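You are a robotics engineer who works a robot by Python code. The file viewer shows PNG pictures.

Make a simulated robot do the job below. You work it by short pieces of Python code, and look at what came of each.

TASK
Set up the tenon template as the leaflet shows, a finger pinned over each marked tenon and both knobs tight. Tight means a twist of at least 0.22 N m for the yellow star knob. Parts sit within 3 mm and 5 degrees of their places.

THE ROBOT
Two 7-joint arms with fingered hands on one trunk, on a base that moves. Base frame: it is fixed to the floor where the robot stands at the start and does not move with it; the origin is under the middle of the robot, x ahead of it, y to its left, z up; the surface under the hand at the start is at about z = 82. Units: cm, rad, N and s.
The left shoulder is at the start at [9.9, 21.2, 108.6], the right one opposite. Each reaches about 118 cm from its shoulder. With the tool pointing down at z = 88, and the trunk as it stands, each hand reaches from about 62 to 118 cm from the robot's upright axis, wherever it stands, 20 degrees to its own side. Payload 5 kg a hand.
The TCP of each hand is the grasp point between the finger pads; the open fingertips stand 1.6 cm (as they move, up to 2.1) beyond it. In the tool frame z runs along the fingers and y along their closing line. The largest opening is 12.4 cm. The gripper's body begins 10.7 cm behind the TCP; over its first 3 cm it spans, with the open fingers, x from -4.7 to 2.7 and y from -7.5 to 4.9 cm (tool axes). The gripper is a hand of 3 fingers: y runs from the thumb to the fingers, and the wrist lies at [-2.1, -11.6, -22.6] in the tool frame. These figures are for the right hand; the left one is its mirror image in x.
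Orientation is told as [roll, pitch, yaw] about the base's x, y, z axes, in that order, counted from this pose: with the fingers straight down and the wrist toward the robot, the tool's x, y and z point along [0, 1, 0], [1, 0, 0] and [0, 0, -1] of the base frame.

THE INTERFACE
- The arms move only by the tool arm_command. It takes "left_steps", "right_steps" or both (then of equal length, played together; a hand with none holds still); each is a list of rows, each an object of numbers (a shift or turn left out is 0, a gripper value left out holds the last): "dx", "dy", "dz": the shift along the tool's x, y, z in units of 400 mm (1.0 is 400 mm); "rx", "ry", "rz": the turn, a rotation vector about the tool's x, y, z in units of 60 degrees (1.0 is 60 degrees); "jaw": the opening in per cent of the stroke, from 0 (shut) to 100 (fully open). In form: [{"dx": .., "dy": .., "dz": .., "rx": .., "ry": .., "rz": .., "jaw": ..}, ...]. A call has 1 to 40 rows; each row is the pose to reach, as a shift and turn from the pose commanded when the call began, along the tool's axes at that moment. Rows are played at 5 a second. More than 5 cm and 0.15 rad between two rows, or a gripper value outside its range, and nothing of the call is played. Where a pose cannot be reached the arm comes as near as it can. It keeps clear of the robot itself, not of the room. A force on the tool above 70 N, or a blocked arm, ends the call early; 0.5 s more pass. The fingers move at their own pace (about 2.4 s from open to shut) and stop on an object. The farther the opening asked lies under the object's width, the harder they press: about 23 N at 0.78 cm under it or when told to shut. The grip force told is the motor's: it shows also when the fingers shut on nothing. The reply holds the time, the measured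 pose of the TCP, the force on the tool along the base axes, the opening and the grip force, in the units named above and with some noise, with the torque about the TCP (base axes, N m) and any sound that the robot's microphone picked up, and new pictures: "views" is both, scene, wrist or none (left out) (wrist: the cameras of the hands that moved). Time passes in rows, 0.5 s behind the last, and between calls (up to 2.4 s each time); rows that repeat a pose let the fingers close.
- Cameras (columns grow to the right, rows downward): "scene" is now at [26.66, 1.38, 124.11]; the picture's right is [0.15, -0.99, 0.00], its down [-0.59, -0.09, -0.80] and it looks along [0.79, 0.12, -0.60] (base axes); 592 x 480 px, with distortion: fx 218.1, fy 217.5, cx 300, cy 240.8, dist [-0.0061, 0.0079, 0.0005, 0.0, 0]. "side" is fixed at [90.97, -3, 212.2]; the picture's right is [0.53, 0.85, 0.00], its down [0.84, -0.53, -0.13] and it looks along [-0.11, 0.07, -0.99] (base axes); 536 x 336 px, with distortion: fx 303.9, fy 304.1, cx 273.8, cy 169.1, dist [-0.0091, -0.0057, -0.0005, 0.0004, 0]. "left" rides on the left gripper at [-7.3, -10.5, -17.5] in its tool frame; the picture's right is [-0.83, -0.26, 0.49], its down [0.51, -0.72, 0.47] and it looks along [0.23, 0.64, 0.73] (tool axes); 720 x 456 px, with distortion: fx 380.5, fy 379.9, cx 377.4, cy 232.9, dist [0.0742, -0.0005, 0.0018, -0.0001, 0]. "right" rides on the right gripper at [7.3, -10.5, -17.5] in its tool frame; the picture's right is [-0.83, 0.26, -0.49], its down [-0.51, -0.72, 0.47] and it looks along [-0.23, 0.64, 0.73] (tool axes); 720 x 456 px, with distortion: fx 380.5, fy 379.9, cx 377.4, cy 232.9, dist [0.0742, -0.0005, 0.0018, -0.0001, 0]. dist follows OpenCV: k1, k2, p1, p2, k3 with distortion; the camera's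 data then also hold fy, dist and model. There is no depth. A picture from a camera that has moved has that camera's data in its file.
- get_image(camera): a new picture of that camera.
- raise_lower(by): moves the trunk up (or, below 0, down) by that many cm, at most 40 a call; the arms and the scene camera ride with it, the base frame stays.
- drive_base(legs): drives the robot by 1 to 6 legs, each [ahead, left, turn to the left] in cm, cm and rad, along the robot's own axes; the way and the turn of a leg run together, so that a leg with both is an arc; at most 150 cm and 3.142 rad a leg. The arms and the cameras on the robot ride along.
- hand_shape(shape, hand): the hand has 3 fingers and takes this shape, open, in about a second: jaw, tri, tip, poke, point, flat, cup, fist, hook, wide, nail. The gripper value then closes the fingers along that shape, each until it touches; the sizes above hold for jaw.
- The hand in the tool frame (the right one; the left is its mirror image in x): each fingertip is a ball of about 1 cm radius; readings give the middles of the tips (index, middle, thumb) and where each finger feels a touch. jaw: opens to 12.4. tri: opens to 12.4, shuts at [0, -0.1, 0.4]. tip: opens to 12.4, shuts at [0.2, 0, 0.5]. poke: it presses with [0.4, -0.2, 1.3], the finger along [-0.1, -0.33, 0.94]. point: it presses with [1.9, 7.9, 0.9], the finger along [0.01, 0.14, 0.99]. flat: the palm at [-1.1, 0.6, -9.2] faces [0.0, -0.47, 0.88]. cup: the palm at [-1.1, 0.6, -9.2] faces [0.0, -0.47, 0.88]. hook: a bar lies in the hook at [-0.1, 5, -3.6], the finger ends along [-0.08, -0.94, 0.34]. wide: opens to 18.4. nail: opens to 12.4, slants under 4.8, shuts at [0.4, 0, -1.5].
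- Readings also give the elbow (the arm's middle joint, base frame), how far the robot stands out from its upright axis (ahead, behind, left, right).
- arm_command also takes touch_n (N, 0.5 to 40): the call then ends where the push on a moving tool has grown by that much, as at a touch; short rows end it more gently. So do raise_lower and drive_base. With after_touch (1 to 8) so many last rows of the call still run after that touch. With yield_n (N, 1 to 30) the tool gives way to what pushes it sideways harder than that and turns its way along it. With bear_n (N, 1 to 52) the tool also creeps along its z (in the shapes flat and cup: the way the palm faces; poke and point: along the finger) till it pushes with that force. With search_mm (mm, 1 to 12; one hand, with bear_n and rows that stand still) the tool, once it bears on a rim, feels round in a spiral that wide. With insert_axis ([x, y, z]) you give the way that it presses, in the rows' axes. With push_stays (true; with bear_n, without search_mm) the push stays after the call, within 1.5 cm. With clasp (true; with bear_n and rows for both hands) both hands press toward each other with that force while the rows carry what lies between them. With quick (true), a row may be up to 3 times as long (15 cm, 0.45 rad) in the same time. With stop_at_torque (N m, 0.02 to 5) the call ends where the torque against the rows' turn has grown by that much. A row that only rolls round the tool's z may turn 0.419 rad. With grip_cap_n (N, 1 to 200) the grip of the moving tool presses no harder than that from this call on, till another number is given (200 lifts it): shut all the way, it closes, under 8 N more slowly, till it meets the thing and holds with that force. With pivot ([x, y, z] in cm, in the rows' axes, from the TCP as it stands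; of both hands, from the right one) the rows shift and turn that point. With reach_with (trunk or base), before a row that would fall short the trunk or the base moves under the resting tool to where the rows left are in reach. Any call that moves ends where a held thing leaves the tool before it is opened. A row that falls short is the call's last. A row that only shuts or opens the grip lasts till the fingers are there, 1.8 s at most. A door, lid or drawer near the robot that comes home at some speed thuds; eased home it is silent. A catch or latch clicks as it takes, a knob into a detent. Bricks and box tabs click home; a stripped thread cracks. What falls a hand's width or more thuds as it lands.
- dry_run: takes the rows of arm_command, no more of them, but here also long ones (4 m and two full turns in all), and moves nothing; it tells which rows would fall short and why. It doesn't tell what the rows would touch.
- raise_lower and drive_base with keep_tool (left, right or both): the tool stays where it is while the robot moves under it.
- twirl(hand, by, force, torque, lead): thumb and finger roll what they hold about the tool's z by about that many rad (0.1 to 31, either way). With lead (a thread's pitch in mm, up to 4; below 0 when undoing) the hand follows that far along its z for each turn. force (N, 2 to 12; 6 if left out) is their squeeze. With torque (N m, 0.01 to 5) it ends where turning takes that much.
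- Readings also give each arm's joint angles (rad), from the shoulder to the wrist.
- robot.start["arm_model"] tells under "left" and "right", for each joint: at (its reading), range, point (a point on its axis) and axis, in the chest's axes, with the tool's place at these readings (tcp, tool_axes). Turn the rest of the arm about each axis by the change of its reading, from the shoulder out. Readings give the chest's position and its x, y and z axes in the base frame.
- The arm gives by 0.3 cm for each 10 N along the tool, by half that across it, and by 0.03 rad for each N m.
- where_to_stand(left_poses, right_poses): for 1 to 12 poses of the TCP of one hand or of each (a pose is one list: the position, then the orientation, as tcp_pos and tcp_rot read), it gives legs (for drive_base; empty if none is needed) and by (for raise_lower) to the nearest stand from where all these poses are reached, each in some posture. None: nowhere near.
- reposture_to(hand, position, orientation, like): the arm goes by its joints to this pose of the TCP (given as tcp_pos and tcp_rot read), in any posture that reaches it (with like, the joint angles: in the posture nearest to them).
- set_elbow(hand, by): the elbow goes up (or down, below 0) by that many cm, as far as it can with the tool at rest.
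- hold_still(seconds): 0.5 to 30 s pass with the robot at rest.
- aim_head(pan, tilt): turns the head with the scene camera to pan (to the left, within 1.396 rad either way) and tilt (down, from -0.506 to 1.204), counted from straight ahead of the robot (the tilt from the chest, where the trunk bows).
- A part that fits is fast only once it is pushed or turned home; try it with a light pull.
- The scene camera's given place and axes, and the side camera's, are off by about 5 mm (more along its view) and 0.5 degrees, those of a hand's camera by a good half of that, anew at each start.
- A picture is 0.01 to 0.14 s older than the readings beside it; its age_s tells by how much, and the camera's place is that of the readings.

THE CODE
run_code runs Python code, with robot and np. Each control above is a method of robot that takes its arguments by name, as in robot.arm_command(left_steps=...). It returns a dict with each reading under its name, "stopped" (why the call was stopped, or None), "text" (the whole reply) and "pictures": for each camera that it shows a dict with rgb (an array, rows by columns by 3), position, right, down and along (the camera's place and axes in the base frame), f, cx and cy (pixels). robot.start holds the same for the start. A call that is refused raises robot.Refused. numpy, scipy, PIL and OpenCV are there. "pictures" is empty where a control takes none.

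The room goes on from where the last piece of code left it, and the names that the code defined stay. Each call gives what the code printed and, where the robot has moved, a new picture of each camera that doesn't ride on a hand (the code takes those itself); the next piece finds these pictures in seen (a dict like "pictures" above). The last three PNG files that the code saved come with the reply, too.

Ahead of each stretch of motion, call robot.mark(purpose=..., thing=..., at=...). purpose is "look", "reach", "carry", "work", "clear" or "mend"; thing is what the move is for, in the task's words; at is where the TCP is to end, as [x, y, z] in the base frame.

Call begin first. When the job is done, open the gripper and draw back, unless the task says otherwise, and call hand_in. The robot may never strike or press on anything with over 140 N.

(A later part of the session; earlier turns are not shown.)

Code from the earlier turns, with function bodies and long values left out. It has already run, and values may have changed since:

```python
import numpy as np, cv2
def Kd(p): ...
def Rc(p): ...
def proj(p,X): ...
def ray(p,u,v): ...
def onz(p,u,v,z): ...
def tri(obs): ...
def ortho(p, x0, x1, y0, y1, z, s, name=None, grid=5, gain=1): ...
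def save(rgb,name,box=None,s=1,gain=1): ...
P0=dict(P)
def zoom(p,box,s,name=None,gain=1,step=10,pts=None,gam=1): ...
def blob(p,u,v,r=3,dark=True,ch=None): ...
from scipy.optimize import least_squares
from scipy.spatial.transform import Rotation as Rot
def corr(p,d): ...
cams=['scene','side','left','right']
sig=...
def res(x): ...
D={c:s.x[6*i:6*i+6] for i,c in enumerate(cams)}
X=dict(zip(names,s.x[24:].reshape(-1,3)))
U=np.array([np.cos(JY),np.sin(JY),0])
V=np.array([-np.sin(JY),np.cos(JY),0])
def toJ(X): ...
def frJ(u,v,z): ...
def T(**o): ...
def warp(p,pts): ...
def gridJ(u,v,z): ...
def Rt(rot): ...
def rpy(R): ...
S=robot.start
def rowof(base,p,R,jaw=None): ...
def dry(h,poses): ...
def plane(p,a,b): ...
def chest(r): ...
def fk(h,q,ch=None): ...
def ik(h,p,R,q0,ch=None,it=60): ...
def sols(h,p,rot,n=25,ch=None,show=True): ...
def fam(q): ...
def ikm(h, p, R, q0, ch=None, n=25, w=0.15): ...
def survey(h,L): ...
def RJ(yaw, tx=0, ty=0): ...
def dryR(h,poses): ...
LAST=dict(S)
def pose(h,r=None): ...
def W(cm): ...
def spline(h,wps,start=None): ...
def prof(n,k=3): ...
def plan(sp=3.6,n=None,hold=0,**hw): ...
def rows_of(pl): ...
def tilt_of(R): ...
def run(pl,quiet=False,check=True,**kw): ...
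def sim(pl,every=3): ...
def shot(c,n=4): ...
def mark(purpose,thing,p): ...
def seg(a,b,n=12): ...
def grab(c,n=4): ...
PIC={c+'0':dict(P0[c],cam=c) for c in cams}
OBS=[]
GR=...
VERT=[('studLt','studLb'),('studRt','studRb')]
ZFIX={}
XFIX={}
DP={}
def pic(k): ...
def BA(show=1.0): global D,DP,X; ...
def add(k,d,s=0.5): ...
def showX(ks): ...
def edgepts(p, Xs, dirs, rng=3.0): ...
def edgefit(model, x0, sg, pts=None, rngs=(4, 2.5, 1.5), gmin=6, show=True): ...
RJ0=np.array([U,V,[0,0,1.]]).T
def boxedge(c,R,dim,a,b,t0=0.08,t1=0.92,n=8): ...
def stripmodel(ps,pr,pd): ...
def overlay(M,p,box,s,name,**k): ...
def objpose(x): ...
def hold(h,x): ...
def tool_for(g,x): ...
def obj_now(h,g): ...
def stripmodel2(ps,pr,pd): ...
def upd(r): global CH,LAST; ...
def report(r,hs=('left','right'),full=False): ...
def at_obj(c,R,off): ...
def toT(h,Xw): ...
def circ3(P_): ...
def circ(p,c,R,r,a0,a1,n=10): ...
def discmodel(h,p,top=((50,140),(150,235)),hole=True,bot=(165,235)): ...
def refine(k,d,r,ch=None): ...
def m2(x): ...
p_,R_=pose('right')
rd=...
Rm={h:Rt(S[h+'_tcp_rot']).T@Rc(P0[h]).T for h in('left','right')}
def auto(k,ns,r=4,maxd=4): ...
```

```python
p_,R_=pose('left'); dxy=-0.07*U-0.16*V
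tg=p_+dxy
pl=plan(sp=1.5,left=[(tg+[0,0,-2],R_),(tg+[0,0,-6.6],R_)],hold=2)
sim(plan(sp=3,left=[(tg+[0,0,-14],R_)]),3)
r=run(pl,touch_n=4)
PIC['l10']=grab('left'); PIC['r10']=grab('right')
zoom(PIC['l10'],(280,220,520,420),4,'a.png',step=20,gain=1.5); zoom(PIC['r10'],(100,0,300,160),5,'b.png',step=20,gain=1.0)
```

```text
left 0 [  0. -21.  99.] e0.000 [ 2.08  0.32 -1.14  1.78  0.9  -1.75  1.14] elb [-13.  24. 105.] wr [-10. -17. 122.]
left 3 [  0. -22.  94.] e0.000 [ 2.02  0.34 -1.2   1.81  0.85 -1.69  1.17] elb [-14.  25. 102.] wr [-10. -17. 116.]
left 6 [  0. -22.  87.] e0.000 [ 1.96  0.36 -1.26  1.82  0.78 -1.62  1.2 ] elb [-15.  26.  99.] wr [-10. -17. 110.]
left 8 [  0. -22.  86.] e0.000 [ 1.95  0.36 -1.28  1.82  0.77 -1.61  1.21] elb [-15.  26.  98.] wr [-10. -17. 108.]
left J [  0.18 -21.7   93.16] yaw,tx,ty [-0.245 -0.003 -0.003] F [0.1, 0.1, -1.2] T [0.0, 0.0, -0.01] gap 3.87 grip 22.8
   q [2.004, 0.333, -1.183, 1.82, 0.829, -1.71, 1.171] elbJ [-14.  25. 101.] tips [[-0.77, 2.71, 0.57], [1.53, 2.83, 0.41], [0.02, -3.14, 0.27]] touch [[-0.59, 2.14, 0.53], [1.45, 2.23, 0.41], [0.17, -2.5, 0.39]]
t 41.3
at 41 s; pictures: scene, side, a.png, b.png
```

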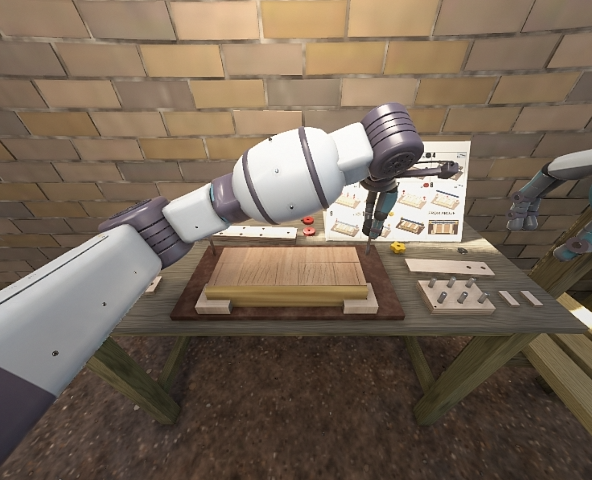

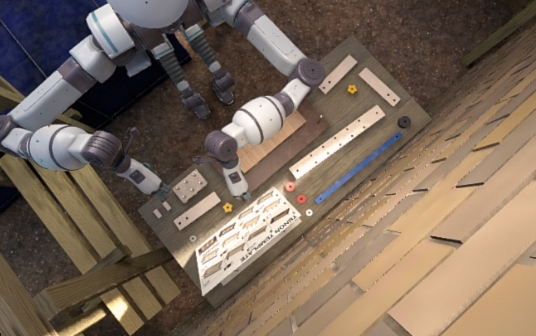

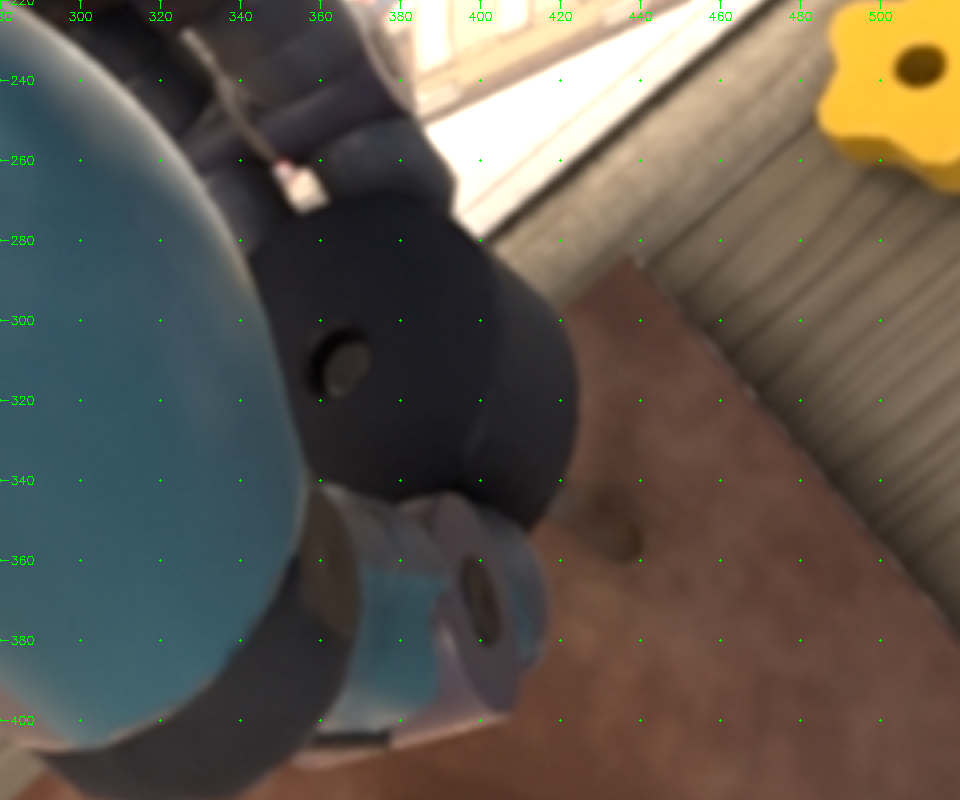

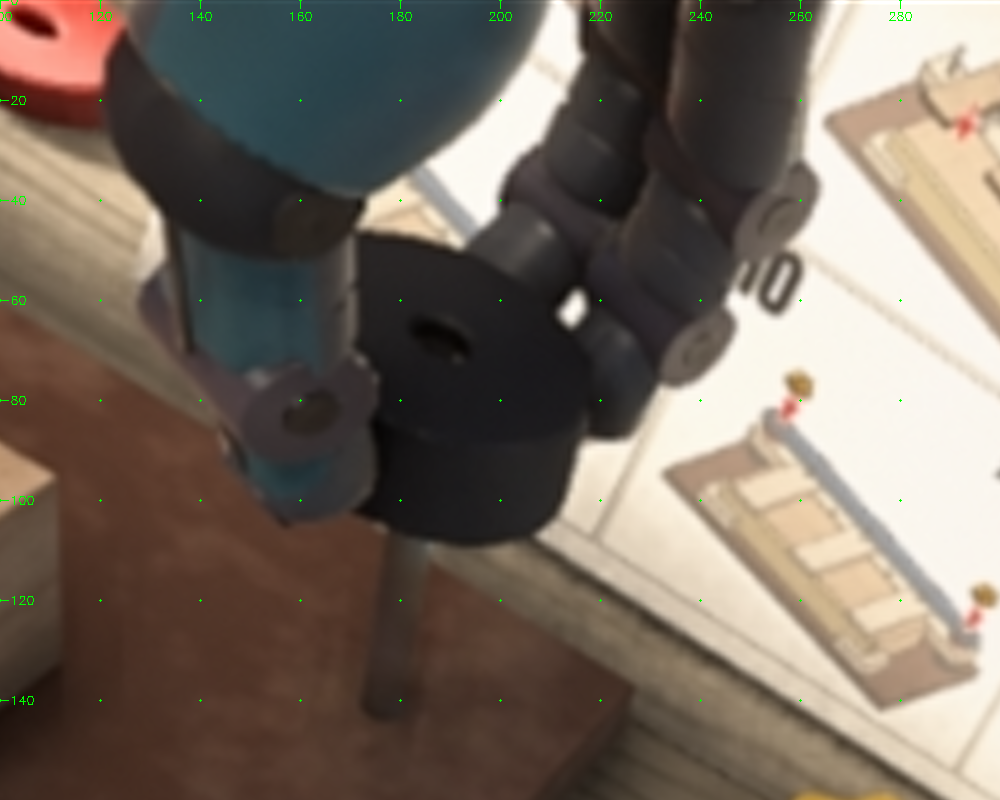

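```python
p_,R_=pose('left')
tg=p_.copy(); tg[2]=85.55
pl=plan(sp=1.5,left=[(tg,R_)],hold=2)
r=run(pl,touch_n=5)
PIC['r11']=grab('right'); zoom(PIC['r11'],(100,0,300,180),5,'b.png',step=20,gain=1.0)
```

```text
left J [  0.18 -21.73  85.7 ] yaw,tx,ty [-0.245 -0.003 -0.003] F [0.08, 0.18, -0.52] T [-0.03, 0.05, 0.0] gap 3.86 grip 23.2
   q [1.908, 0.351, -1.241, 1.829, 0.735, -1.635, 1.192] elbJ [-15.  26.  96.] tips [[-0.77, 2.71, 0.57], [1.53, 2.83, 0.41], [0.02, -3.14, 0.27]] touch [[-0.55, 2.17, 0.46], [1.41, 2.2, 0.41], [0.13, -2.55, 0.26]]
t 45.2
at 45 s; pictures: scene, side, b.png
```

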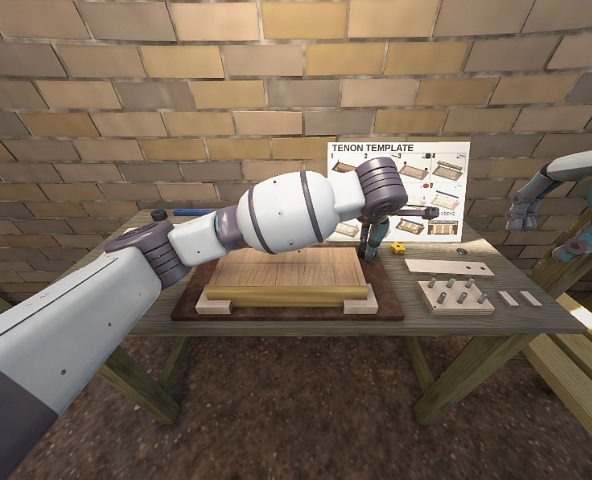

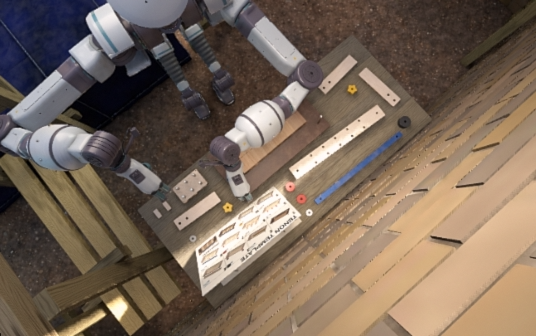

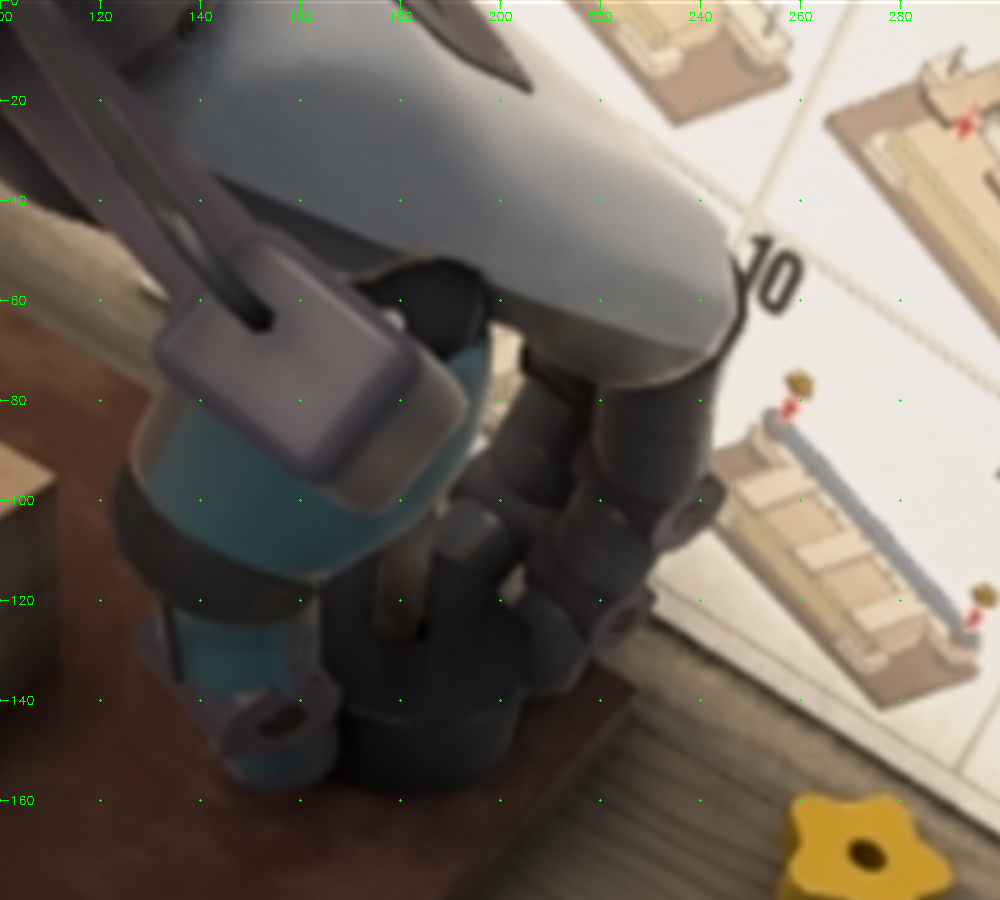

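```python
def on_toolplane(p,u,v,pR,ax,val):
    p0,R0=pR; o=R0.T@(p['position']-p0); d=R0.T@ray(p,u,v); t=(val-o[ax])/d[ax]; return o+t*d
pR=pose('left')
for nm,u,v,xv in [('tip',210,135,-0.85),('DIPout',230,120,-1.85),('PIP',239,102,-1.85),('PIPout',245,97,-1.85),('MCPout',249,58,-1.5),('MCP2',245,44,-1),('back',212,0,-1),('thumb tip',155,148,0),('thumb ip',156,143,-1.2),('thumb out',122,103,0)]:
    print(nm,on_toolplane(pic('r11'),u,v,pR,0,xv))
# same joints from the own camera, triangulated in tool axes
def intool(p,pR):
    q=dict(p); q['position']=pR[1].T@(p['position']-pR[0])
    for k in('right','down','along'): q[k]=pR[1].T@p[k]
    return q
PIC['l11']=grab('left')
a=intool(pic('r11'),pR); b=intool(pic('l11'),pR)
print('PIP',tri([(a,239,102),(b,347,191)]),'DIP',tri([(a,225,123),(b,374,231)]))
zoom(PIC['l11'],(200,100,460,420),3.5,'a.png',step=20,gain=1.6)
zoom(grab('scene'),(480,130,592,280),7,'b.png',gain=1.3)
zoom(grab('side'),(60,120,260,230),7,'c.png',gain=1.2)
print(LAST['stands out'])
```

```text
tip [-0.85   3.168  1.188]
DIPout [-1.85   4.419 -1.602]
PIP [-1.85   5.085 -4.024]
PIPout [-1.85   5.903 -4.378]
MCPout [-1.5    5.191 -9.453]
MCP2 [ -1.      4.791 -10.732]
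back [ -1.     -0.452 -16.017]
thumb tip [ 0.    -3.33   0.099]
thumb ip [-1.2   -4.592 -2.759]
thumb out [ 0.    -6.833 -7.695]
PIP (array([-2.362,  4.231, -4.867]), [array([-0. ,  0.4]), array([-0.7, -0.3])]) DIP (array([-2.192,  3.15 , -2.242]), [array([ 0.3, -0.5]), array([0.7, 0.8])])
[84.1, 29.7, 42.4, 76.0]
at 45 s; pictures: a.png, b.png, c.png
```

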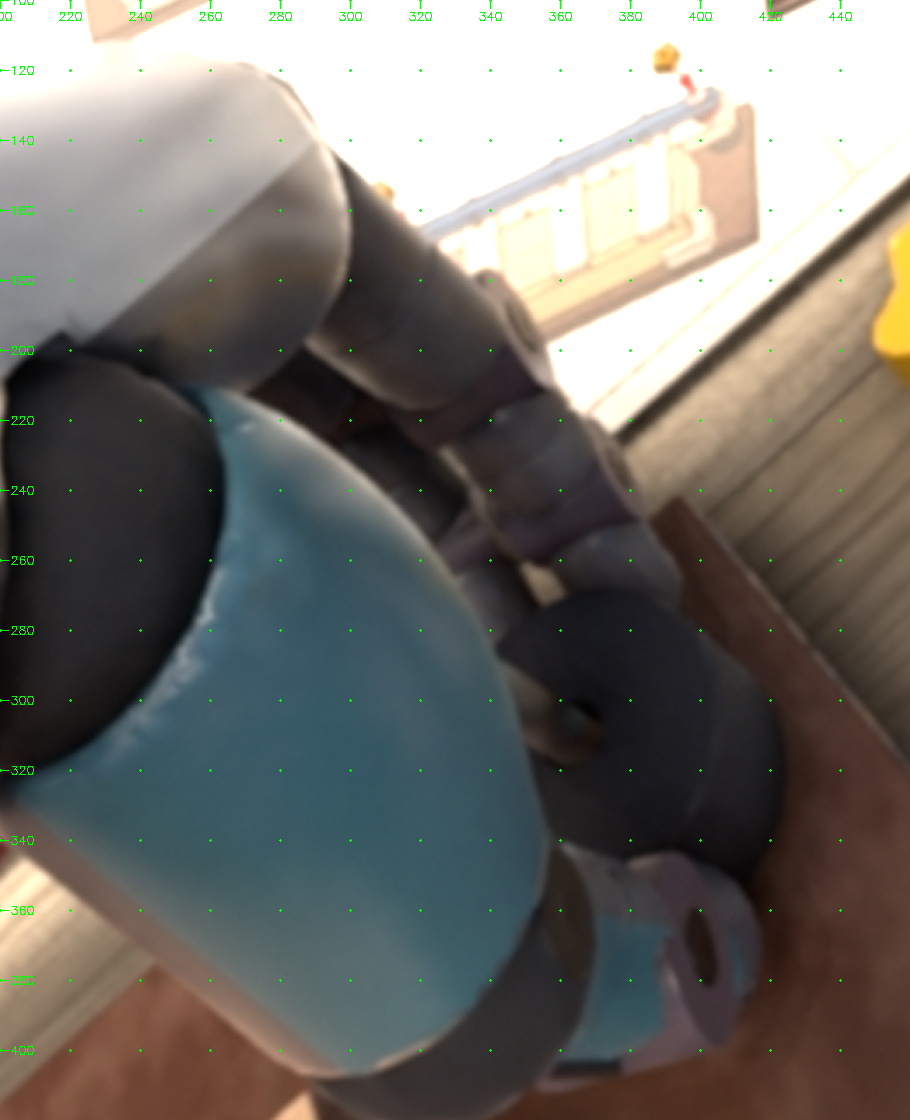

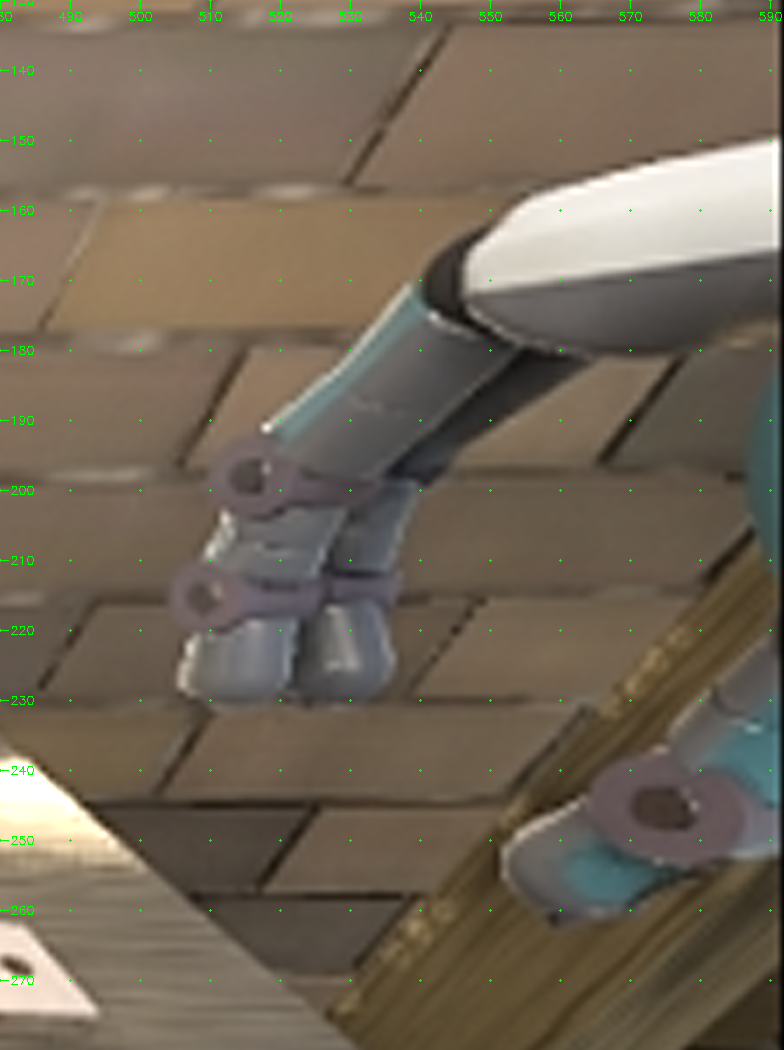

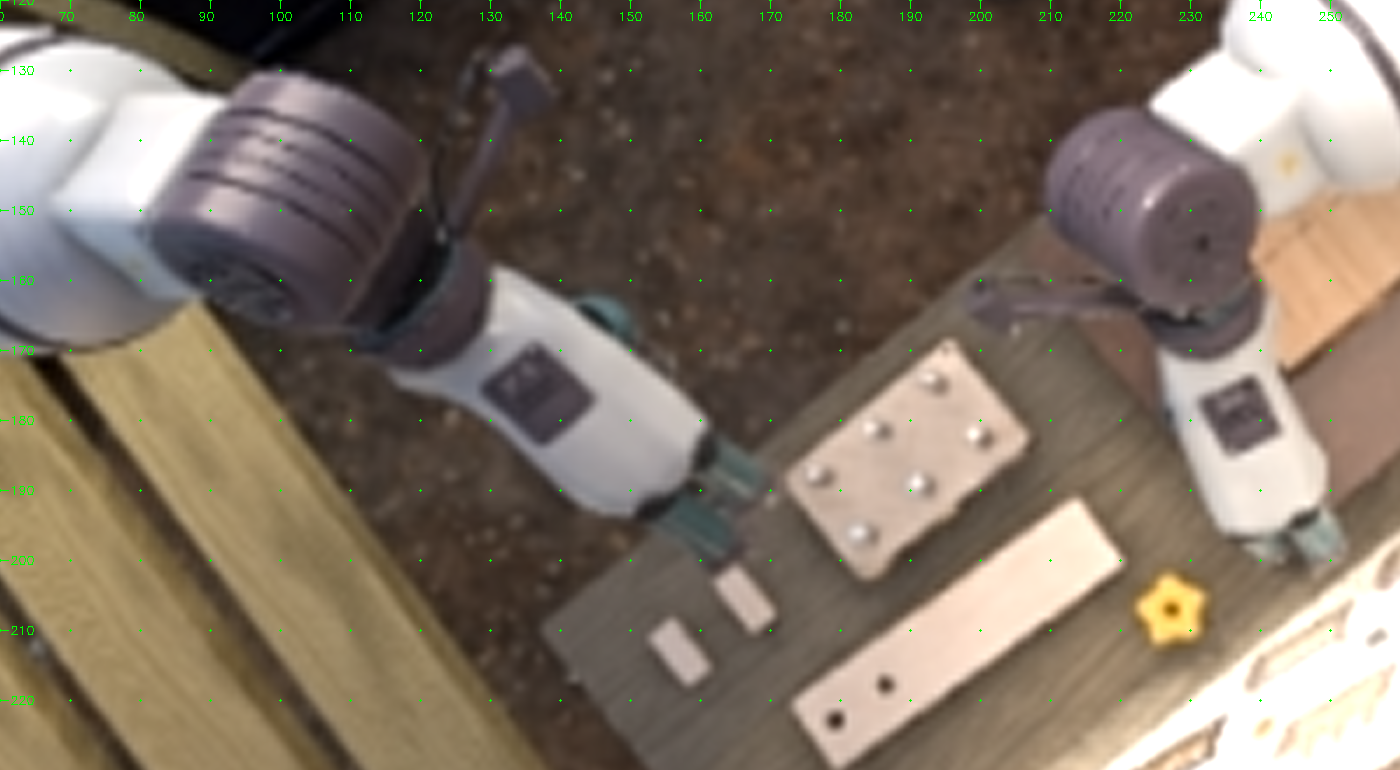

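```python
for uv in [(399.5,130.3),(402.5,134.8)]: print(toJ(onz(pic('side0'),*uv,83.8)))
showX(['blueL','blueR','blkF'])
RF=RJ(-1.3,0,-0.1); print(RJ0.T@RF@np.array([0,0,-20.]))
cb=X['blkF'].copy(); cb[2]=84.0
pgF=at_obj(cb,RF,[0.4,0.15,0])
p_,R_=pose('left')
mark('clear','black spacer',p_+[0,0,11])
run({'left':[(p_,R_,W(6.2))]},quiet=True)
mark('reach','black spacer',pgF)
p_,R_=pose('left')
pl=plan(sp=4.2,left=[(p_+[0,0,5],R_),(p_+[0,0,11],R_),(frJ(3,-12,100.5),RJ(-.35)),(frJ(14,30,100),RJ(-.9,0,-.05)),(pgF+[0,0,7]-0.5*U,RF,W(6.5))],hold=1)
print(len(pl['left'])); sim(pl,5)
r=run(pl)
PIC['l12']=grab('left'); zoom(PIC['l12'],(0,0,720,456),2,'a.png',step=20,gain=1.2)
```

```text
[26.051 46.841 83.8  ]
[28.355 46.46  83.8  ]
blueL [26.99 43.98 83.76]
blueR [25.69  1.   83.77]
blkF [24.46 51.01 84.64]
[ 1.924  0.534 19.9  ]
27
left 0 [  0. -22.  86.] e0.000 [ 1.92  0.35 -1.24  1.83  0.74 -1.64  1.19] elb [-15.  26.  97.] wr [-11. -17. 109.]
left 5 [  2. -16. 100.] e0.000 [ 2.07  0.44 -1.12  1.83  0.95 -1.69  1.04] elb [-15.  30. 105.] wr [ -9. -10. 123.]
left 10 [  7.   4. 100.] e0.000 [ 2.    0.8  -0.99  1.84  1.21 -1.47  0.54] elb [-22.  46. 104.] wr [ -2.  11. 123.]
left 15 [ 12.  23. 100.] e0.000 [ 1.93  1.01 -0.88  1.58  1.55 -1.4  -0.14] elb [-29.  54. 104.] wr [  6.  33. 123.]
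left 20 [19. 41. 97.] e0.000 [ 2.01  0.92 -0.86  0.91  1.71 -1.63 -0.94] elb [-25.  51. 105.] wr [ 17.  54. 119.]
left 25 [24. 51. 91.] e0.163 [ 2.1   0.71 -0.48  0.33  1.18 -1.89 -1.51] elb [-20.  43. 108.] wr [ 20.  62. 115.]
left 26 [24. 51. 91.] e0.163 [ 2.09  0.7  -0.39  0.33  1.09 -1.91 -1.52] elb [-20.  43. 108.] wr [ 20.  62. 115.]
left hand would fall short: row 23, 24, 25, 26, 27 (row 23: the arm is stretched; short by 0.4 cm and 0.0 rad; no clear posture reaches the last pose from here; it does with the base 20.0 cm ahead and 0.0 to the left; it does with the tool turned by [0.209, -0.471, 0.0] rad about the base axes; with reach_with the robot looks for a place from which the rows are in reach)
left fingertips at the last pose, as now bent (base frame): [[89.9, 60.9, 90.7], [92.2, 61.9, 90.4], [87.4, 68.9, 90.7]]
Traceback (most recent call last):
  File "code42", line 14, in <module>
    r=run(pl)
  File "code16", line 60, in run
    if 'fall short' in t: print(t); raise RuntimeError('not in reach')
                                    ^^^^^^^^^^^^^^^^^^^^^^^^^^^^^^^^^^
RuntimeError: not in reach
at 47 s; pictures: scene, side
```

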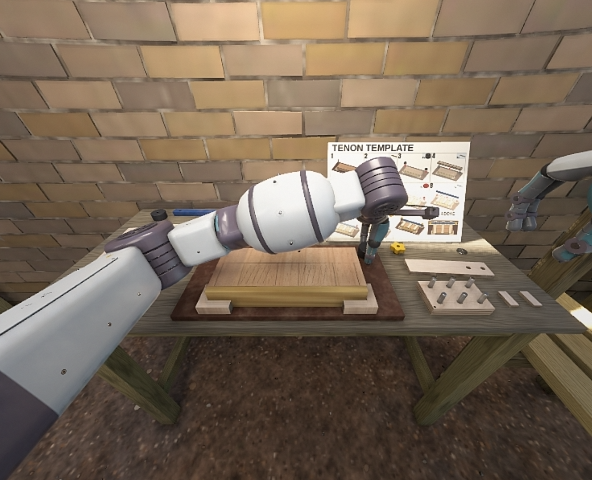

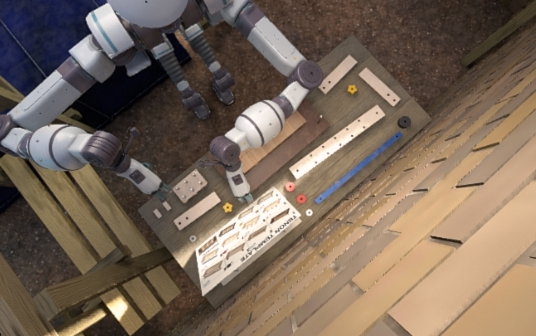

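```python
p_,R_=pose('left')
def dryW(h,wps):
    t=robot.dry_run(**{h+'_steps':[rowof(pose(h),w[0],w[1]) for w in wps]})['text'].split('\n')[0]
    q=np.array(LAST[h+'_joint angles']); a=pose(h)
    for w in wps:
        for s in np.linspace(0,1,7)[1:]:
            q,e=ikm(h,a[0]+(w[0]-a[0])*s,Rot.from_rotvec(Rot.from_matrix(w[1]@a[1].T).as_rotvec()*s).as_matrix()@a[1],q,n=1,w=.03)
        a=w
    pts=fk(h,q)[2]
    return t[:150],np.round(q,2).tolist(),round(float(e),3),np.round(toJ(pts[3])).tolist(),np.round(toJ(pts[5])).tolist()
for yaw,tx,ty in [(-1.3,0,-.3),(-1.3,0,-.38),(-1.15,0,-.3),(-1.15,0.1,-.3),(1.2,0,0),(1.2,0,.1),(0.9,0.1,.1)]:
    R=RJ(yaw,tx,ty); pg=at_obj(cb,R,[0.4,0.1,0])
    print(yaw,tx,ty,np.round(RJ0.T@R@np.array([0,0,-20.]),1),dryW('left',[(p_+[0,0,12],R_),(frJ(14,30,100),RJ(yaw*.6,tx*.6,ty*.6)),(pg+[0,0,7],R),(pg,R)]))
```

```text
-1.3 0 -0.3 [ 5.7  1.6 19.1] ('left hand would fall short: row 3, 4 (row 3: the arm is stretched; short by 8.7 cm and 0.175 rad; no clear posture reaches the last pose from here; it', [2.0, 0.69, -0.3, 0.33, 1.0, -2.01, -1.47], 0.331, [-20.0, 43.0, 105.0], [20.0, 62.0, 108.0])
-1.3 0 -0.38 [ 7.1  2.  18.6] ('left hand would fall short: row 3, 4 (row 3: the arm is stretched; short by 10.1 cm and 0.209 rad; no clear posture reaches the last pose from here; i', [2.17, 0.64, -0.42, 0.03, 0.95, -1.93, -1.57], 0.36, [-18.0, 40.0, 111.0], [20.0, 62.0, 108.0])
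-1.15 0 -0.3 [ 5.4  2.4 19.1] ('left hand would fall short: row 3, 4 (row 3: the arm is stretched; short by 7.2 cm and 0.122 rad; no clear posture reaches the last pose from here; it', [2.16, 0.64, -0.31, 0.03, 0.92, -1.84, -1.49], 0.281, [-18.0, 41.0, 111.0], [20.0, 63.0, 107.0])
-1.15 0.1 -0.3 [ 6.2  0.6 19. ] ('left hand would fall short: row 3, 4 (row 3: the arm is stretched; short by 7.6 cm and 0.14 rad; no clear posture reaches the last pose from here; it ', [1.97, 0.68, -0.29, 0.4, 0.97, -1.93, -1.31], 0.257, [-20.0, 43.0, 104.0], [21.0, 60.0, 108.0])
1.2 0 0 [ 0.  0. 20.] ('every row is in reach', [1.97, 0.9, -1.19, 1.08, 0.71, -1.6, 1.44], 0.0, [-25.0, 50.0, 103.0], [19.0, 41.0, 107.0])
1.2 0 0.1 [ 1.9 -0.7 19.9] ('every row is in reach', [2.02, 0.85, -1.25, 0.98, 0.72, -1.64, 1.37], 0.0, [-23.0, 47.0, 104.0], [21.0, 40.0, 107.0])
0.9 0.1 0.1 [ 2.8  0.3 19.8] ('every row is in reach', [1.98, 0.9, -1.17, 1.02, 0.81, -1.52, 1.07], 0.0, [-25.0, 50.0, 103.0], [19.0, 43.0, 108.0])
at 47 s; pictures: scene, side
```

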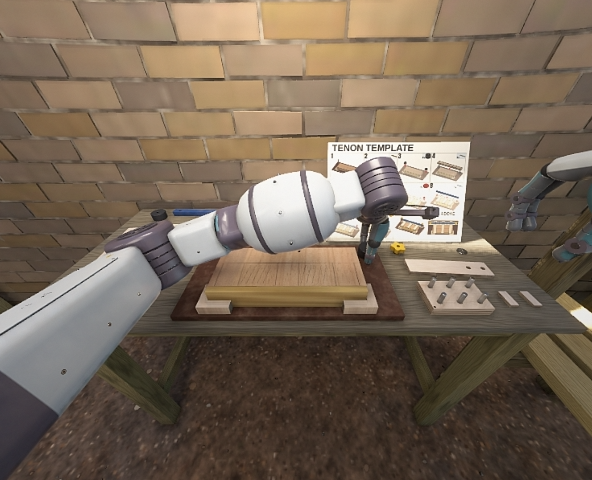

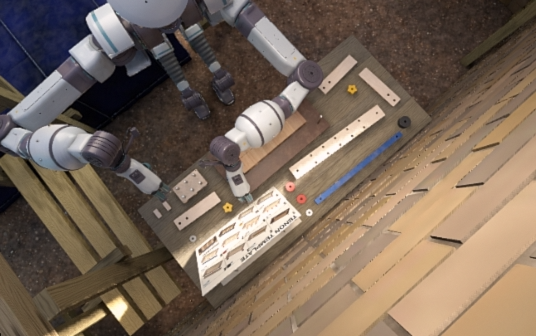

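```python
def spheres(h,g=3.0):
    s=-1 if h=='left' else 1
    L=[('itip',.85,g,.45,1),('idip',1.1,g+.4,-2.2,1.3),('ipip',1.2,g*.55+2.8,-4.6,1.3),('mtip',-1.6,g,.45,1),('mdip',-1.7,g+1,-2.2,1.3),('mpip',-1.9,g*.55+4.2,-4.6,1.3),
       ('mcp1',1.2,3.4,-9.8,1.8),('mcp2',-2,3.4,-9.8,1.8),('ttip',0,-g-.15,.35,1),('tip',0,-g*.7-2.3,-2.8,1.5),('tmcp',0,-g*.3-4.6,-7.5,1.9),('tbase',0,-5.2,-11.5,2.4),('cam',7.3,-10.5,-17.5,2.5),('wrist',-2.1,-11.6,-22.6,6.5)]
    return [(n_,np.array([s*x,y,z]),r_) for n_,x,y,z,r_ in L]
def leafdist(j):
    # solid wedge under the leaflet, jig coordinates
    u,v,z=j; dv=max(v+11.0,-53.2-v,0); u0=8.6+(v+11)*0.0225
    n=np.array([-0.866,0.5]); d1=(np.array([u-u0,z-82.3])@n); d2=z-108.5
    dp=max(d1,d2,0) if not(d1>0 and d2>0) else max(d1,d2)
    return np.hypot(dv,dp)
def clear(h,p,R,g=3.0):
    w=[];l=[]
    for n_,c,r_ in spheres(h,g):
        j=toJ(p+R@c); w.append((round(31.3-j[0]-r_,1),n_)); l.append((round(leafdist(j)-r_,1),n_))
    return 'wall',[(float(a),b) for a,b in sorted(w)[:2]],'leaf',[(float(a),b) for a,b in sorted(l)[:2]]
RF=RJ(1.0); pgF=at_obj(cb,RF,[0.35,-0.1,0]); print(clear('left',pgF,RF,4.3))
mark('reach','black spacer',pgF)
pl=plan(sp=4.2,left=[(p_+[0,0,5],R_),(p_+[0,0,11],R_),(frJ(2,-12,100.5),RJ(-.1)),(frJ(13,30,100),RJ(.65)),(pgF+[0,0,7]-0.7*U,RF,W(6.6))],hold=1)
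print(len(pl['left']))
r=run(pl)
PIC['l12']=grab('left'); zoom(PIC['l12'],(0,0,720,456),2,'a.png',step=20,gain=1.2)
```

```text
('wall', [(1.4, 'ipip'), (1.7, 'idip')], 'leaf', [(46.6, 'cam'), (47.1, 'wrist')])
27
left J [24.32 50.99 91.11] yaw,tx,ty [0.997 0.004 0.002] F [0.0, 0.2, 0.5] T [-0.05, -0.02, -0.01] gap 6.5 grip 0.1
   q [2.007, 0.955, -1.112, 1.154, 0.73, -1.588, 1.211] elbJ [-26.  52. 104.] tips [[-0.91, 4.23, 0.5], [1.59, 4.13, 0.51], [0.02, -4.35, 0.47]] touch None
t 52.2
at 52 s; pictures: scene, side, a.png
```

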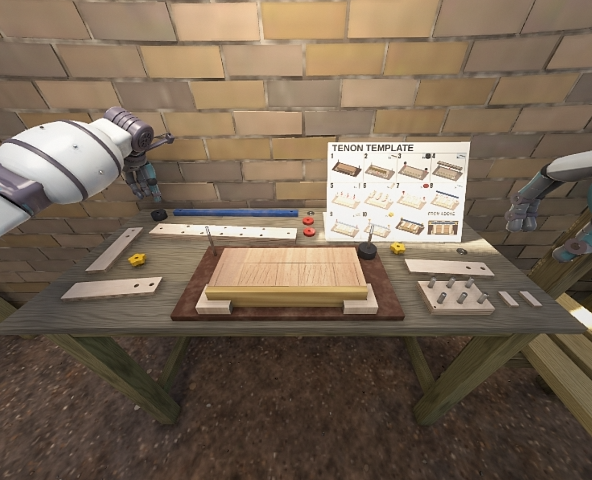

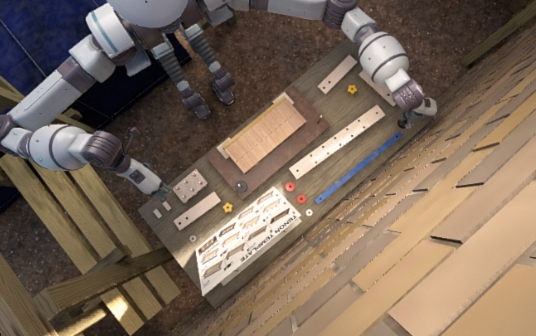

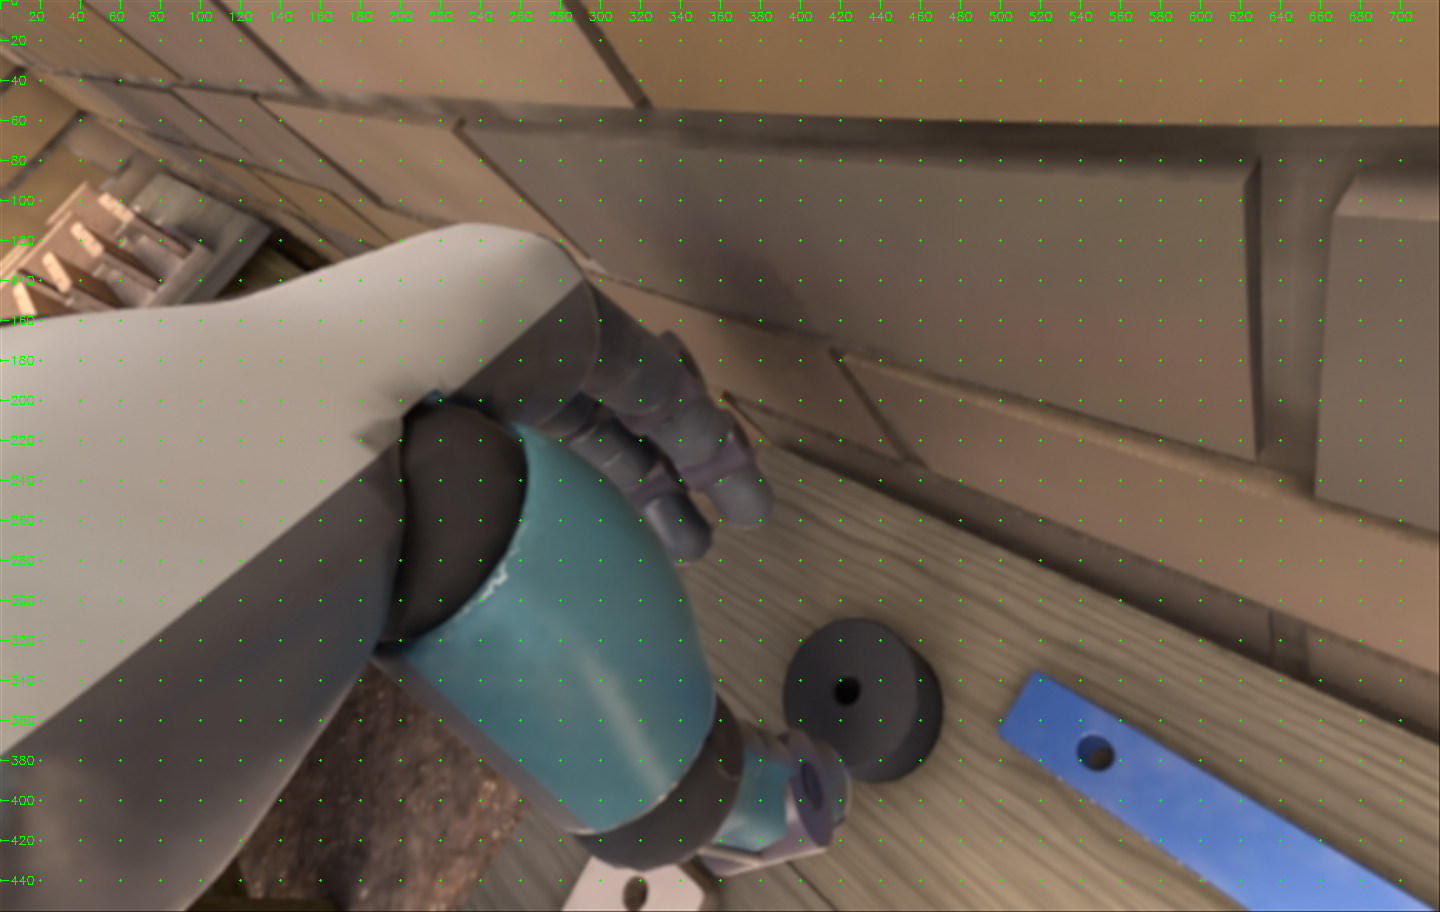

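```python
q=pic('l12')
print('spacer',toJ(onz(q,423.7,345.7,84.62)),'blueL',toJ(onz(q,547.7,376.3,83.77)),'bar end',toJ(onz(q,517,335,83.77)),toJ(onz(q,498,366.5,83.77)),'fB1',toJ(onz(q,317.8,446.5,83.22)),toJ(X['fB1']))
for uv in[(400,229),(550,299),(700,365)]: print('edge',toJ(onz(q,*uv,82.02)))
c=onz(q,423.7,345.7,84.62); c=(c+X['blkF'])/2; c[2]=83.95
pgF=at_obj(c,RF,[0.35,-0.1,0])
pl=plan(sp=2.2,left=[(pgF,RF,W(6.4))],hold=1); pl['left']+=[(pgF,RF,0.)]
r=run(pl,touch_n=6)
PIC['l13']=grab('left'); zoom(PIC['l13'],(260,160,560,440),3.5,'a.png',step=20,gain=1.6)
```

```text
spacer [24.135 50.786 84.62 ] blueL [26.729 43.877 83.77 ] bar end [27.913 46.336 83.77 ] [25.675 46.388 83.77 ] fB1 [14.215 54.508 83.22 ] [14.373 54.74  83.215]
edge [31.388 60.191 82.02 ]
edge [31.281 46.26  82.02 ]
edge [31.409 38.766 82.02 ]
left J [24.71 50.68 83.89] yaw,tx,ty [0.997 0.002 0.   ] F [-0.11, 0.08, 0.28] T [0.0, 0.0, 0.03] gap 4.01 grip 23.3
   q [1.93, 0.955, -1.141, 1.155, 0.726, -1.506, 1.276] elbJ [-26.  52. 102.] tips [[-0.82, 2.84, 0.53], [1.59, 2.87, 0.47], [-0.07, -3.28, 0.3]] touch [[-0.57, 2.13, 0.53], [1.35, 2.3, 0.46], [0.34, -2.49, 0.34]]
t 57.1
at 57 s; pictures: scene, side, a.png
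```

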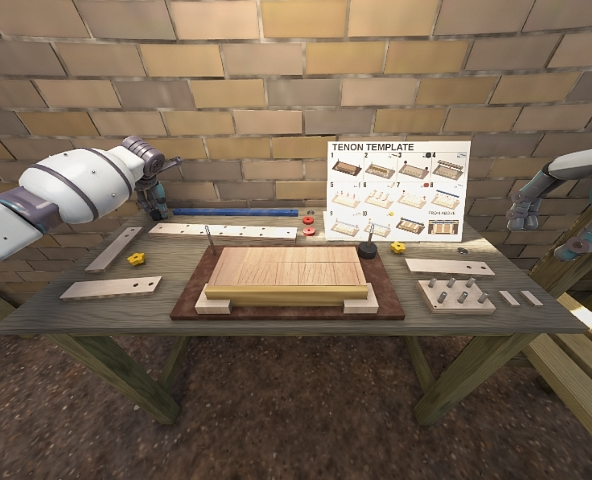

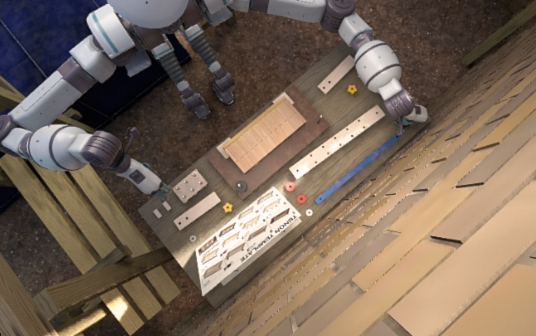

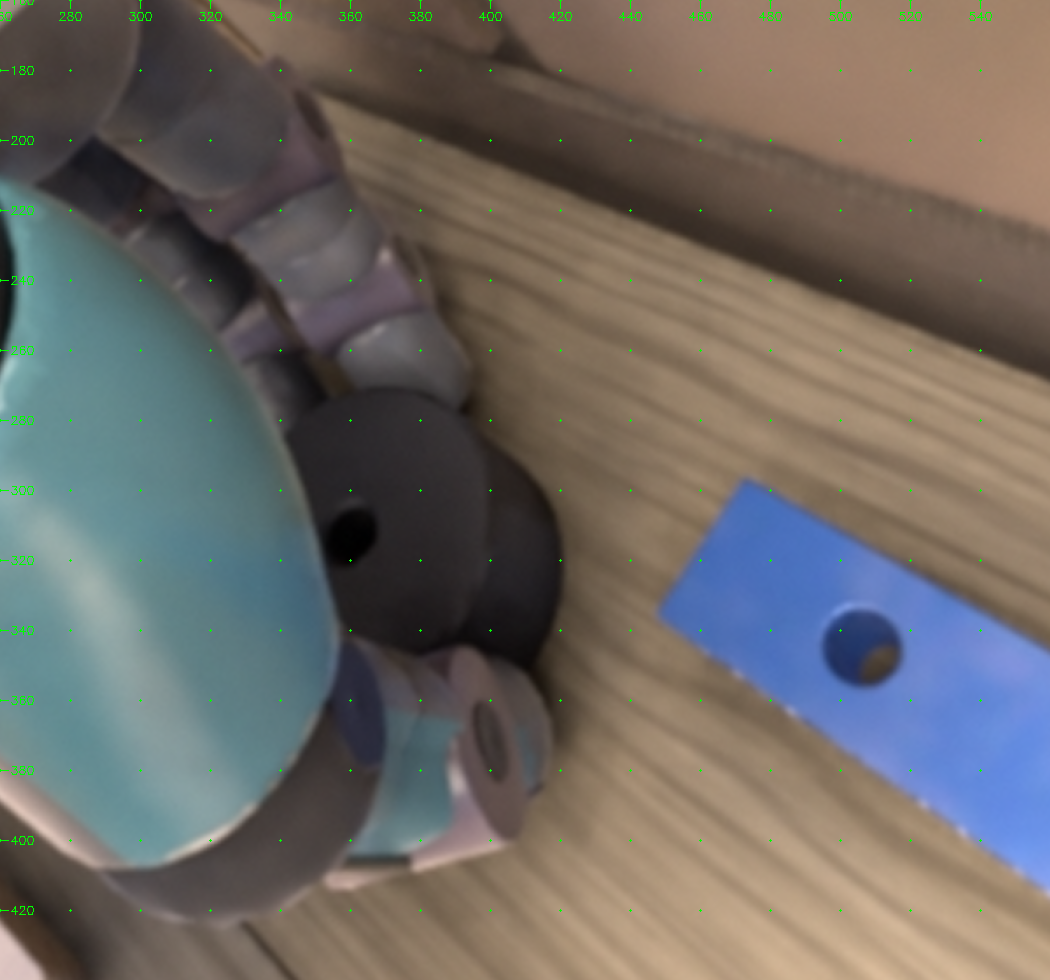

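```python
import inspect
SPP=np.array([.08,.08,.08,.0015,.0015,.0015])
from scipy.sparse import lil_matrix
def BA(show=1.2,verbose=False):
    global D,X,DP
    pk_=sorted({o[0] for o in OBS}); nm=sorted({o[1] for o in OBS})
    for k in nm:
        if k not in X: X[k]=tri([(pic(o[0]),)+tuple(o[2]) for o in OBS if o[1]==k])[0]
    ix={k:i for i,k in enumerate(nm)}
    by={k:([ix[o[1]] for o in OBS if o[0]==k],np.array([o[2] for o in OBS if o[0]==k]),np.array([o[3] for o in OBS if o[0]==k])[:,None]) for k in pk_}
    sp=np.array([SPP*(0.05 if PIC[k]['cam']=='side' else 0.7 if PIC[k]['cam']=='scene' else 1) for k in pk_]); n1=24+6*len(pk_)
    Xp=np.array([X[k] for k in nm])
    def rp(k,i,x):
        q=corr(PIC[k],x[6*cams.index(PIC[k]['cam']):][:6]+x[24+6*i:30+6*i]); idx,uv,w=by[k]
        return ((proj(q,x[n1:].reshape(-1,3)[idx])-uv)/w).ravel()
    def lin(x):
        Dd=x[:24].reshape(4,6); dp=x[24:n1].reshape(-1,6); Xx=x[n1:].reshape(-1,3); o=[(Dd/np.array([sig[c] for c in cams])).ravel(),(dp/sp).ravel(),((Xx-Xp)/20).ravel()]
        for g in GR:
            z=np.array([Xx[ix[k],2] for k in g if k in ix])
            if len(z): o.append((z-z.mean())/0.03)
        for a,b in VERT:
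            if a in ix and b in ix: o.append((Xx[ix[a],:2]-Xx[ix[b],:2])/0.02)
        for k,(z,s_) in ZFIX.items(): o.append([(Xx[ix[k],2]-z)/s_])
        for k,(z,s_) in XFIX.items(): o.append((Xx[ix[k],:2]-z)/s_)
        return np.concatenate(o)
    x=np.r_[np.concatenate([D[c] for c in cams]),np.concatenate([DP.get(k,np.zeros(6)) for k in pk_]),Xp.ravel()]; N=len(x)
    l0=lin(x); JL=np.array([lin(x+np.eye(N)[j])-l0 for j in range(N)]).T
    for it in range(7):
        l=lin(x); Hh=JL.T@JL; g=JL.T@l
        for i,k in enumerate(pk_):
            r0=rp(k,i,x); Jk=np.zeros((len(r0),N)); c0=6*cams.index(PIC[k]['cam'])
            for j in range(6):
                x2=x.copy(); x2[24+6*i+j]+=1e-5; Jk[:,24+6*i+j]=Jk[:,c0+j]=(rp(k,i,x2)-r0)/1e-5
            for a in range(3):
                x2=x.copy(); x2[n1+a::3]+=1e-5; d=(rp(k,i,x2)-r0)/1e-5
                for m_,pi in enumerate(by[k][0]): Jk[2*m_:2*m_+2,n1+3*pi+a]=d[2*m_:2*m_+2]
            w=1/np.sqrt(1+r0**2); Hh+=Jk.T@(Jk*w[:,None]); g+=Jk.T@(r0*w)
        x=x-np.linalg.solve(Hh,g)
    D={c:x[6*i:6*i+6] for i,c in enumerate(cams)}; DP=dict(zip(pk_,x[24:n1].reshape(-1,6)))
    X.update(dict(zip(nm,x[n1:].reshape(-1,3))))
    for c in cams: print(c,D[c][:3],np.round(D[c][3:]*1000,1))
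    for k in pk_:
        q=pic(k); e=[(o[1],np.round(proj(q,X[o[1]])-o[2],1).tolist()) for o in OBS if o[0]==k]
        bad=[x for x in e if np.hypot(*x[1])>show]
        if verbose or bad: print(k,'rms %.2f'%np.sqrt(np.mean([np.square(x[1]) for x in e])),np.round(DP[k][:3],2),np.round(DP[k][3:]*1000,1),bad)
add('l12',{'blkF':(423.7,345.7),'blueL':(547.7,376.3),'fB1':(317.8,446.5),'barLf':(517,335),'barLn':(498,366.5)},0.6)
add('l13',{'blueL':(506.3,344.8),'barLf':(473,296.3),'barLn':(447.7,335)},0.6)
add('side0',{'barLf':(402.5,134.8),'barLn':(399.5,130.3)},0.7)
GR[7]=['blueL','blueR','barLf','barLn']
add('r4',auto('r4',['railR','redN','redF','r5n','r5f','r4n','r4f','blueR']),0.4); add('r4',{'stopRi':(499.5,436),'stopLin':(72.5,222)},0.8)
add('r6',auto('r6',['railR','redN','redF','r5n','r5f','r4n','r4f','blueR']),0.4); add('r6',{'stopRi':(518,436),'stopLin':(81,226.3)},0.8)
add('l10',{'knobR':(510,236.4),'baseFR':(437.3,283.7)},0.7)
add('l7',{'baseFL':(426,172)},0.8)
BA(verbose=True)
showX(['studLt','studRt','wpFL','wpFR','stopRi','blkN','blkF','railL','railR','knobR','blueL','blueR','washF','fB1'])
```

```text
scene [ 0.401 -0.197  0.233] [-2.  -3.8 10.3]
side [ 0.246  0.026 -0.472] [-0.1 -1.3 -1.6]
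left [-0.122  0.09   0.368] [-2.7 -3.   2.8]
right [ 0.079  0.071 -0.114] [2.  1.2 4.2]
l10 rms 0.37 [-0.02  0.12 -0.01] [-1.2 -0.2  0.4] []
l12 rms 0.20 [-0.02 -0.04 -0.03] [ 0.3 -0.3  0.3] []
l13 rms 0.08 [-0.01 -0.04  0.01] [ 0.2 -0.1 -0.1] []
l7 rms 0.22 [ 0.04 -0.02 -0.01] [0.2 0.4 0. ] []
l9 rms 0.23 [-0.03 -0.01 -0.02] [ 0.1 -0.7  0.4] []
left0 rms 0.11 [-0.02  0.01  0.07] [ 0.1 -0.1  0.1] []
left1 rms 0.24 [ 0.05 -0.01  0.01] [ 0.   0.6 -0.7] []
r3 rms 0.20 [ 0.01 -0.02  0.05] [ 0.6  0.2 -1.1] []
r4 rms 0.11 [ 0.06  0.06 -0.05] [-1.   1.   0.2] []
r6 rms 0.12 [-0.02 -0.02 -0.  ] [ 0.2 -0.1  0.5] []
r9 rms 0.24 [ 0.01  0.05 -0.05] [-0.4 -0.3  0.5] []
right0 rms 0.30 [-0.03 -0.03  0.03] [ 0.3 -0.3  0.3] [('stripNb', [-1.1, 0.6])]
right1 rms 0.20 [-0.02 -0.04  0.02] [ 0.5 -0.3  0.2] []
s3 rms 0.10 [ 0.  0. -0.] [0.  0.1 0. ] []
scene0 rms 0.20 [ 0.01 -0.01  0.  ] [-0.1 -0.2  0.2] []
side0 rms 0.21 [ 0.  0. -0.] [-0. -0. -0.] []
studLt [ 0.25 21.69 93.56]
studRt [  0.36 -21.25  93.55]
wpFL [-2.77 17.16 88.86]
wpFR [ -2.73 -16.74  88.87]
stopRi [-17.37 -16.83  86.31]
blkN [ 1.36 34.04 84.68]
blkF [24.29 50.79 84.7 ]
railL [13.56 44.16 84.44]
railR [10.32  1.3  84.44]
knobR [  3.25 -31.2   84.56]
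blueL [26.87 43.88 83.79]
blueR [25.65  0.93 83.8 ]
washF [27.05 -6.4  82.16]
fB1 [14.3  54.55 83.23]
at 57 s; pictures: none, as the robot has not moved
```

```python
MOUNT={'left':np.array([-7.39,-10.40,-17.55]),'right':np.array([7.44,-10.48,-17.57])}
def camtool(h):
    # the hand camera in tool axes, with its fitted mount error
    q=dict(PIC[h+'0']); q['position']=MOUNT[h]; q['right'],q['down'],q['along']=Rm[h].T
    return corr(q,D[h])
def toolpose(q):
    # tool pose that goes with a (corrected) hand picture
    c=camtool(q['cam']); R=Rc(q).T@Rc(c); return q['position']-R@c['position'],R
def intoolpt(q,Xw):
    p,R=toolpose(q); return R.T@(Xw-p)
q=pic('l13'); offB=intoolpt(q,onz(q,360.2,313.2,84.68)); print(offB,toJ(toolpose(q)[0]))
q=pic('l7'); print(intoolpt(q,onz(q,364.8,310.3,84.68)))
RL2=RJ(0.1)
ph=at_obj(X['studLt']+[0,0,6.4],RL2,[offB[0],offB[1],0])
pl=plan(sp=3.8,left=[(frJ(23.8,50.3,88.5),RF),(frJ(13,38,98),RJ(.6)),(ph,RL2)],hold=1)
mark('carry','black spacer',ph-[0,0,14.3])
r=run(pl)
PIC['l14']=grab('left'); PIC['s14']=grab('scene')
zoom(PIC['l14'],(300,0,720,456),2.4,'a.png',step=20,gain=1.2); zoom(PIC['l14'],(340,280,500,400),8,'b.png',gain=1.5)
```

```text
[ 0.642  0.053 -0.704] [24.744 50.478 83.976]
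[ 0.277 -0.011 -0.834]
left J [ 0.25 21.07 99.59] yaw,tx,ty [ 0.1   -0.008  0.006] F [-1.0, -0.3, -1.4] T [-0.02, -0.01, -0.01] gap 3.83 grip 22.8
   q [2.009, 1.138, -1.025, 2.121, 1.089, -1.663, 1.084] elbJ [-32.  57. 106.] tips [[-0.84, 2.73, 0.52], [1.6, 2.85, 0.56], [-0.07, -3.28, 0.3]] touch [[-0.62, 2.12, 0.48], [1.23, 2.2, 0.52], [0.3, -2.44, 0.45]]
t 61.0
at 61 s; pictures: scene, side, a.png, b.png
```

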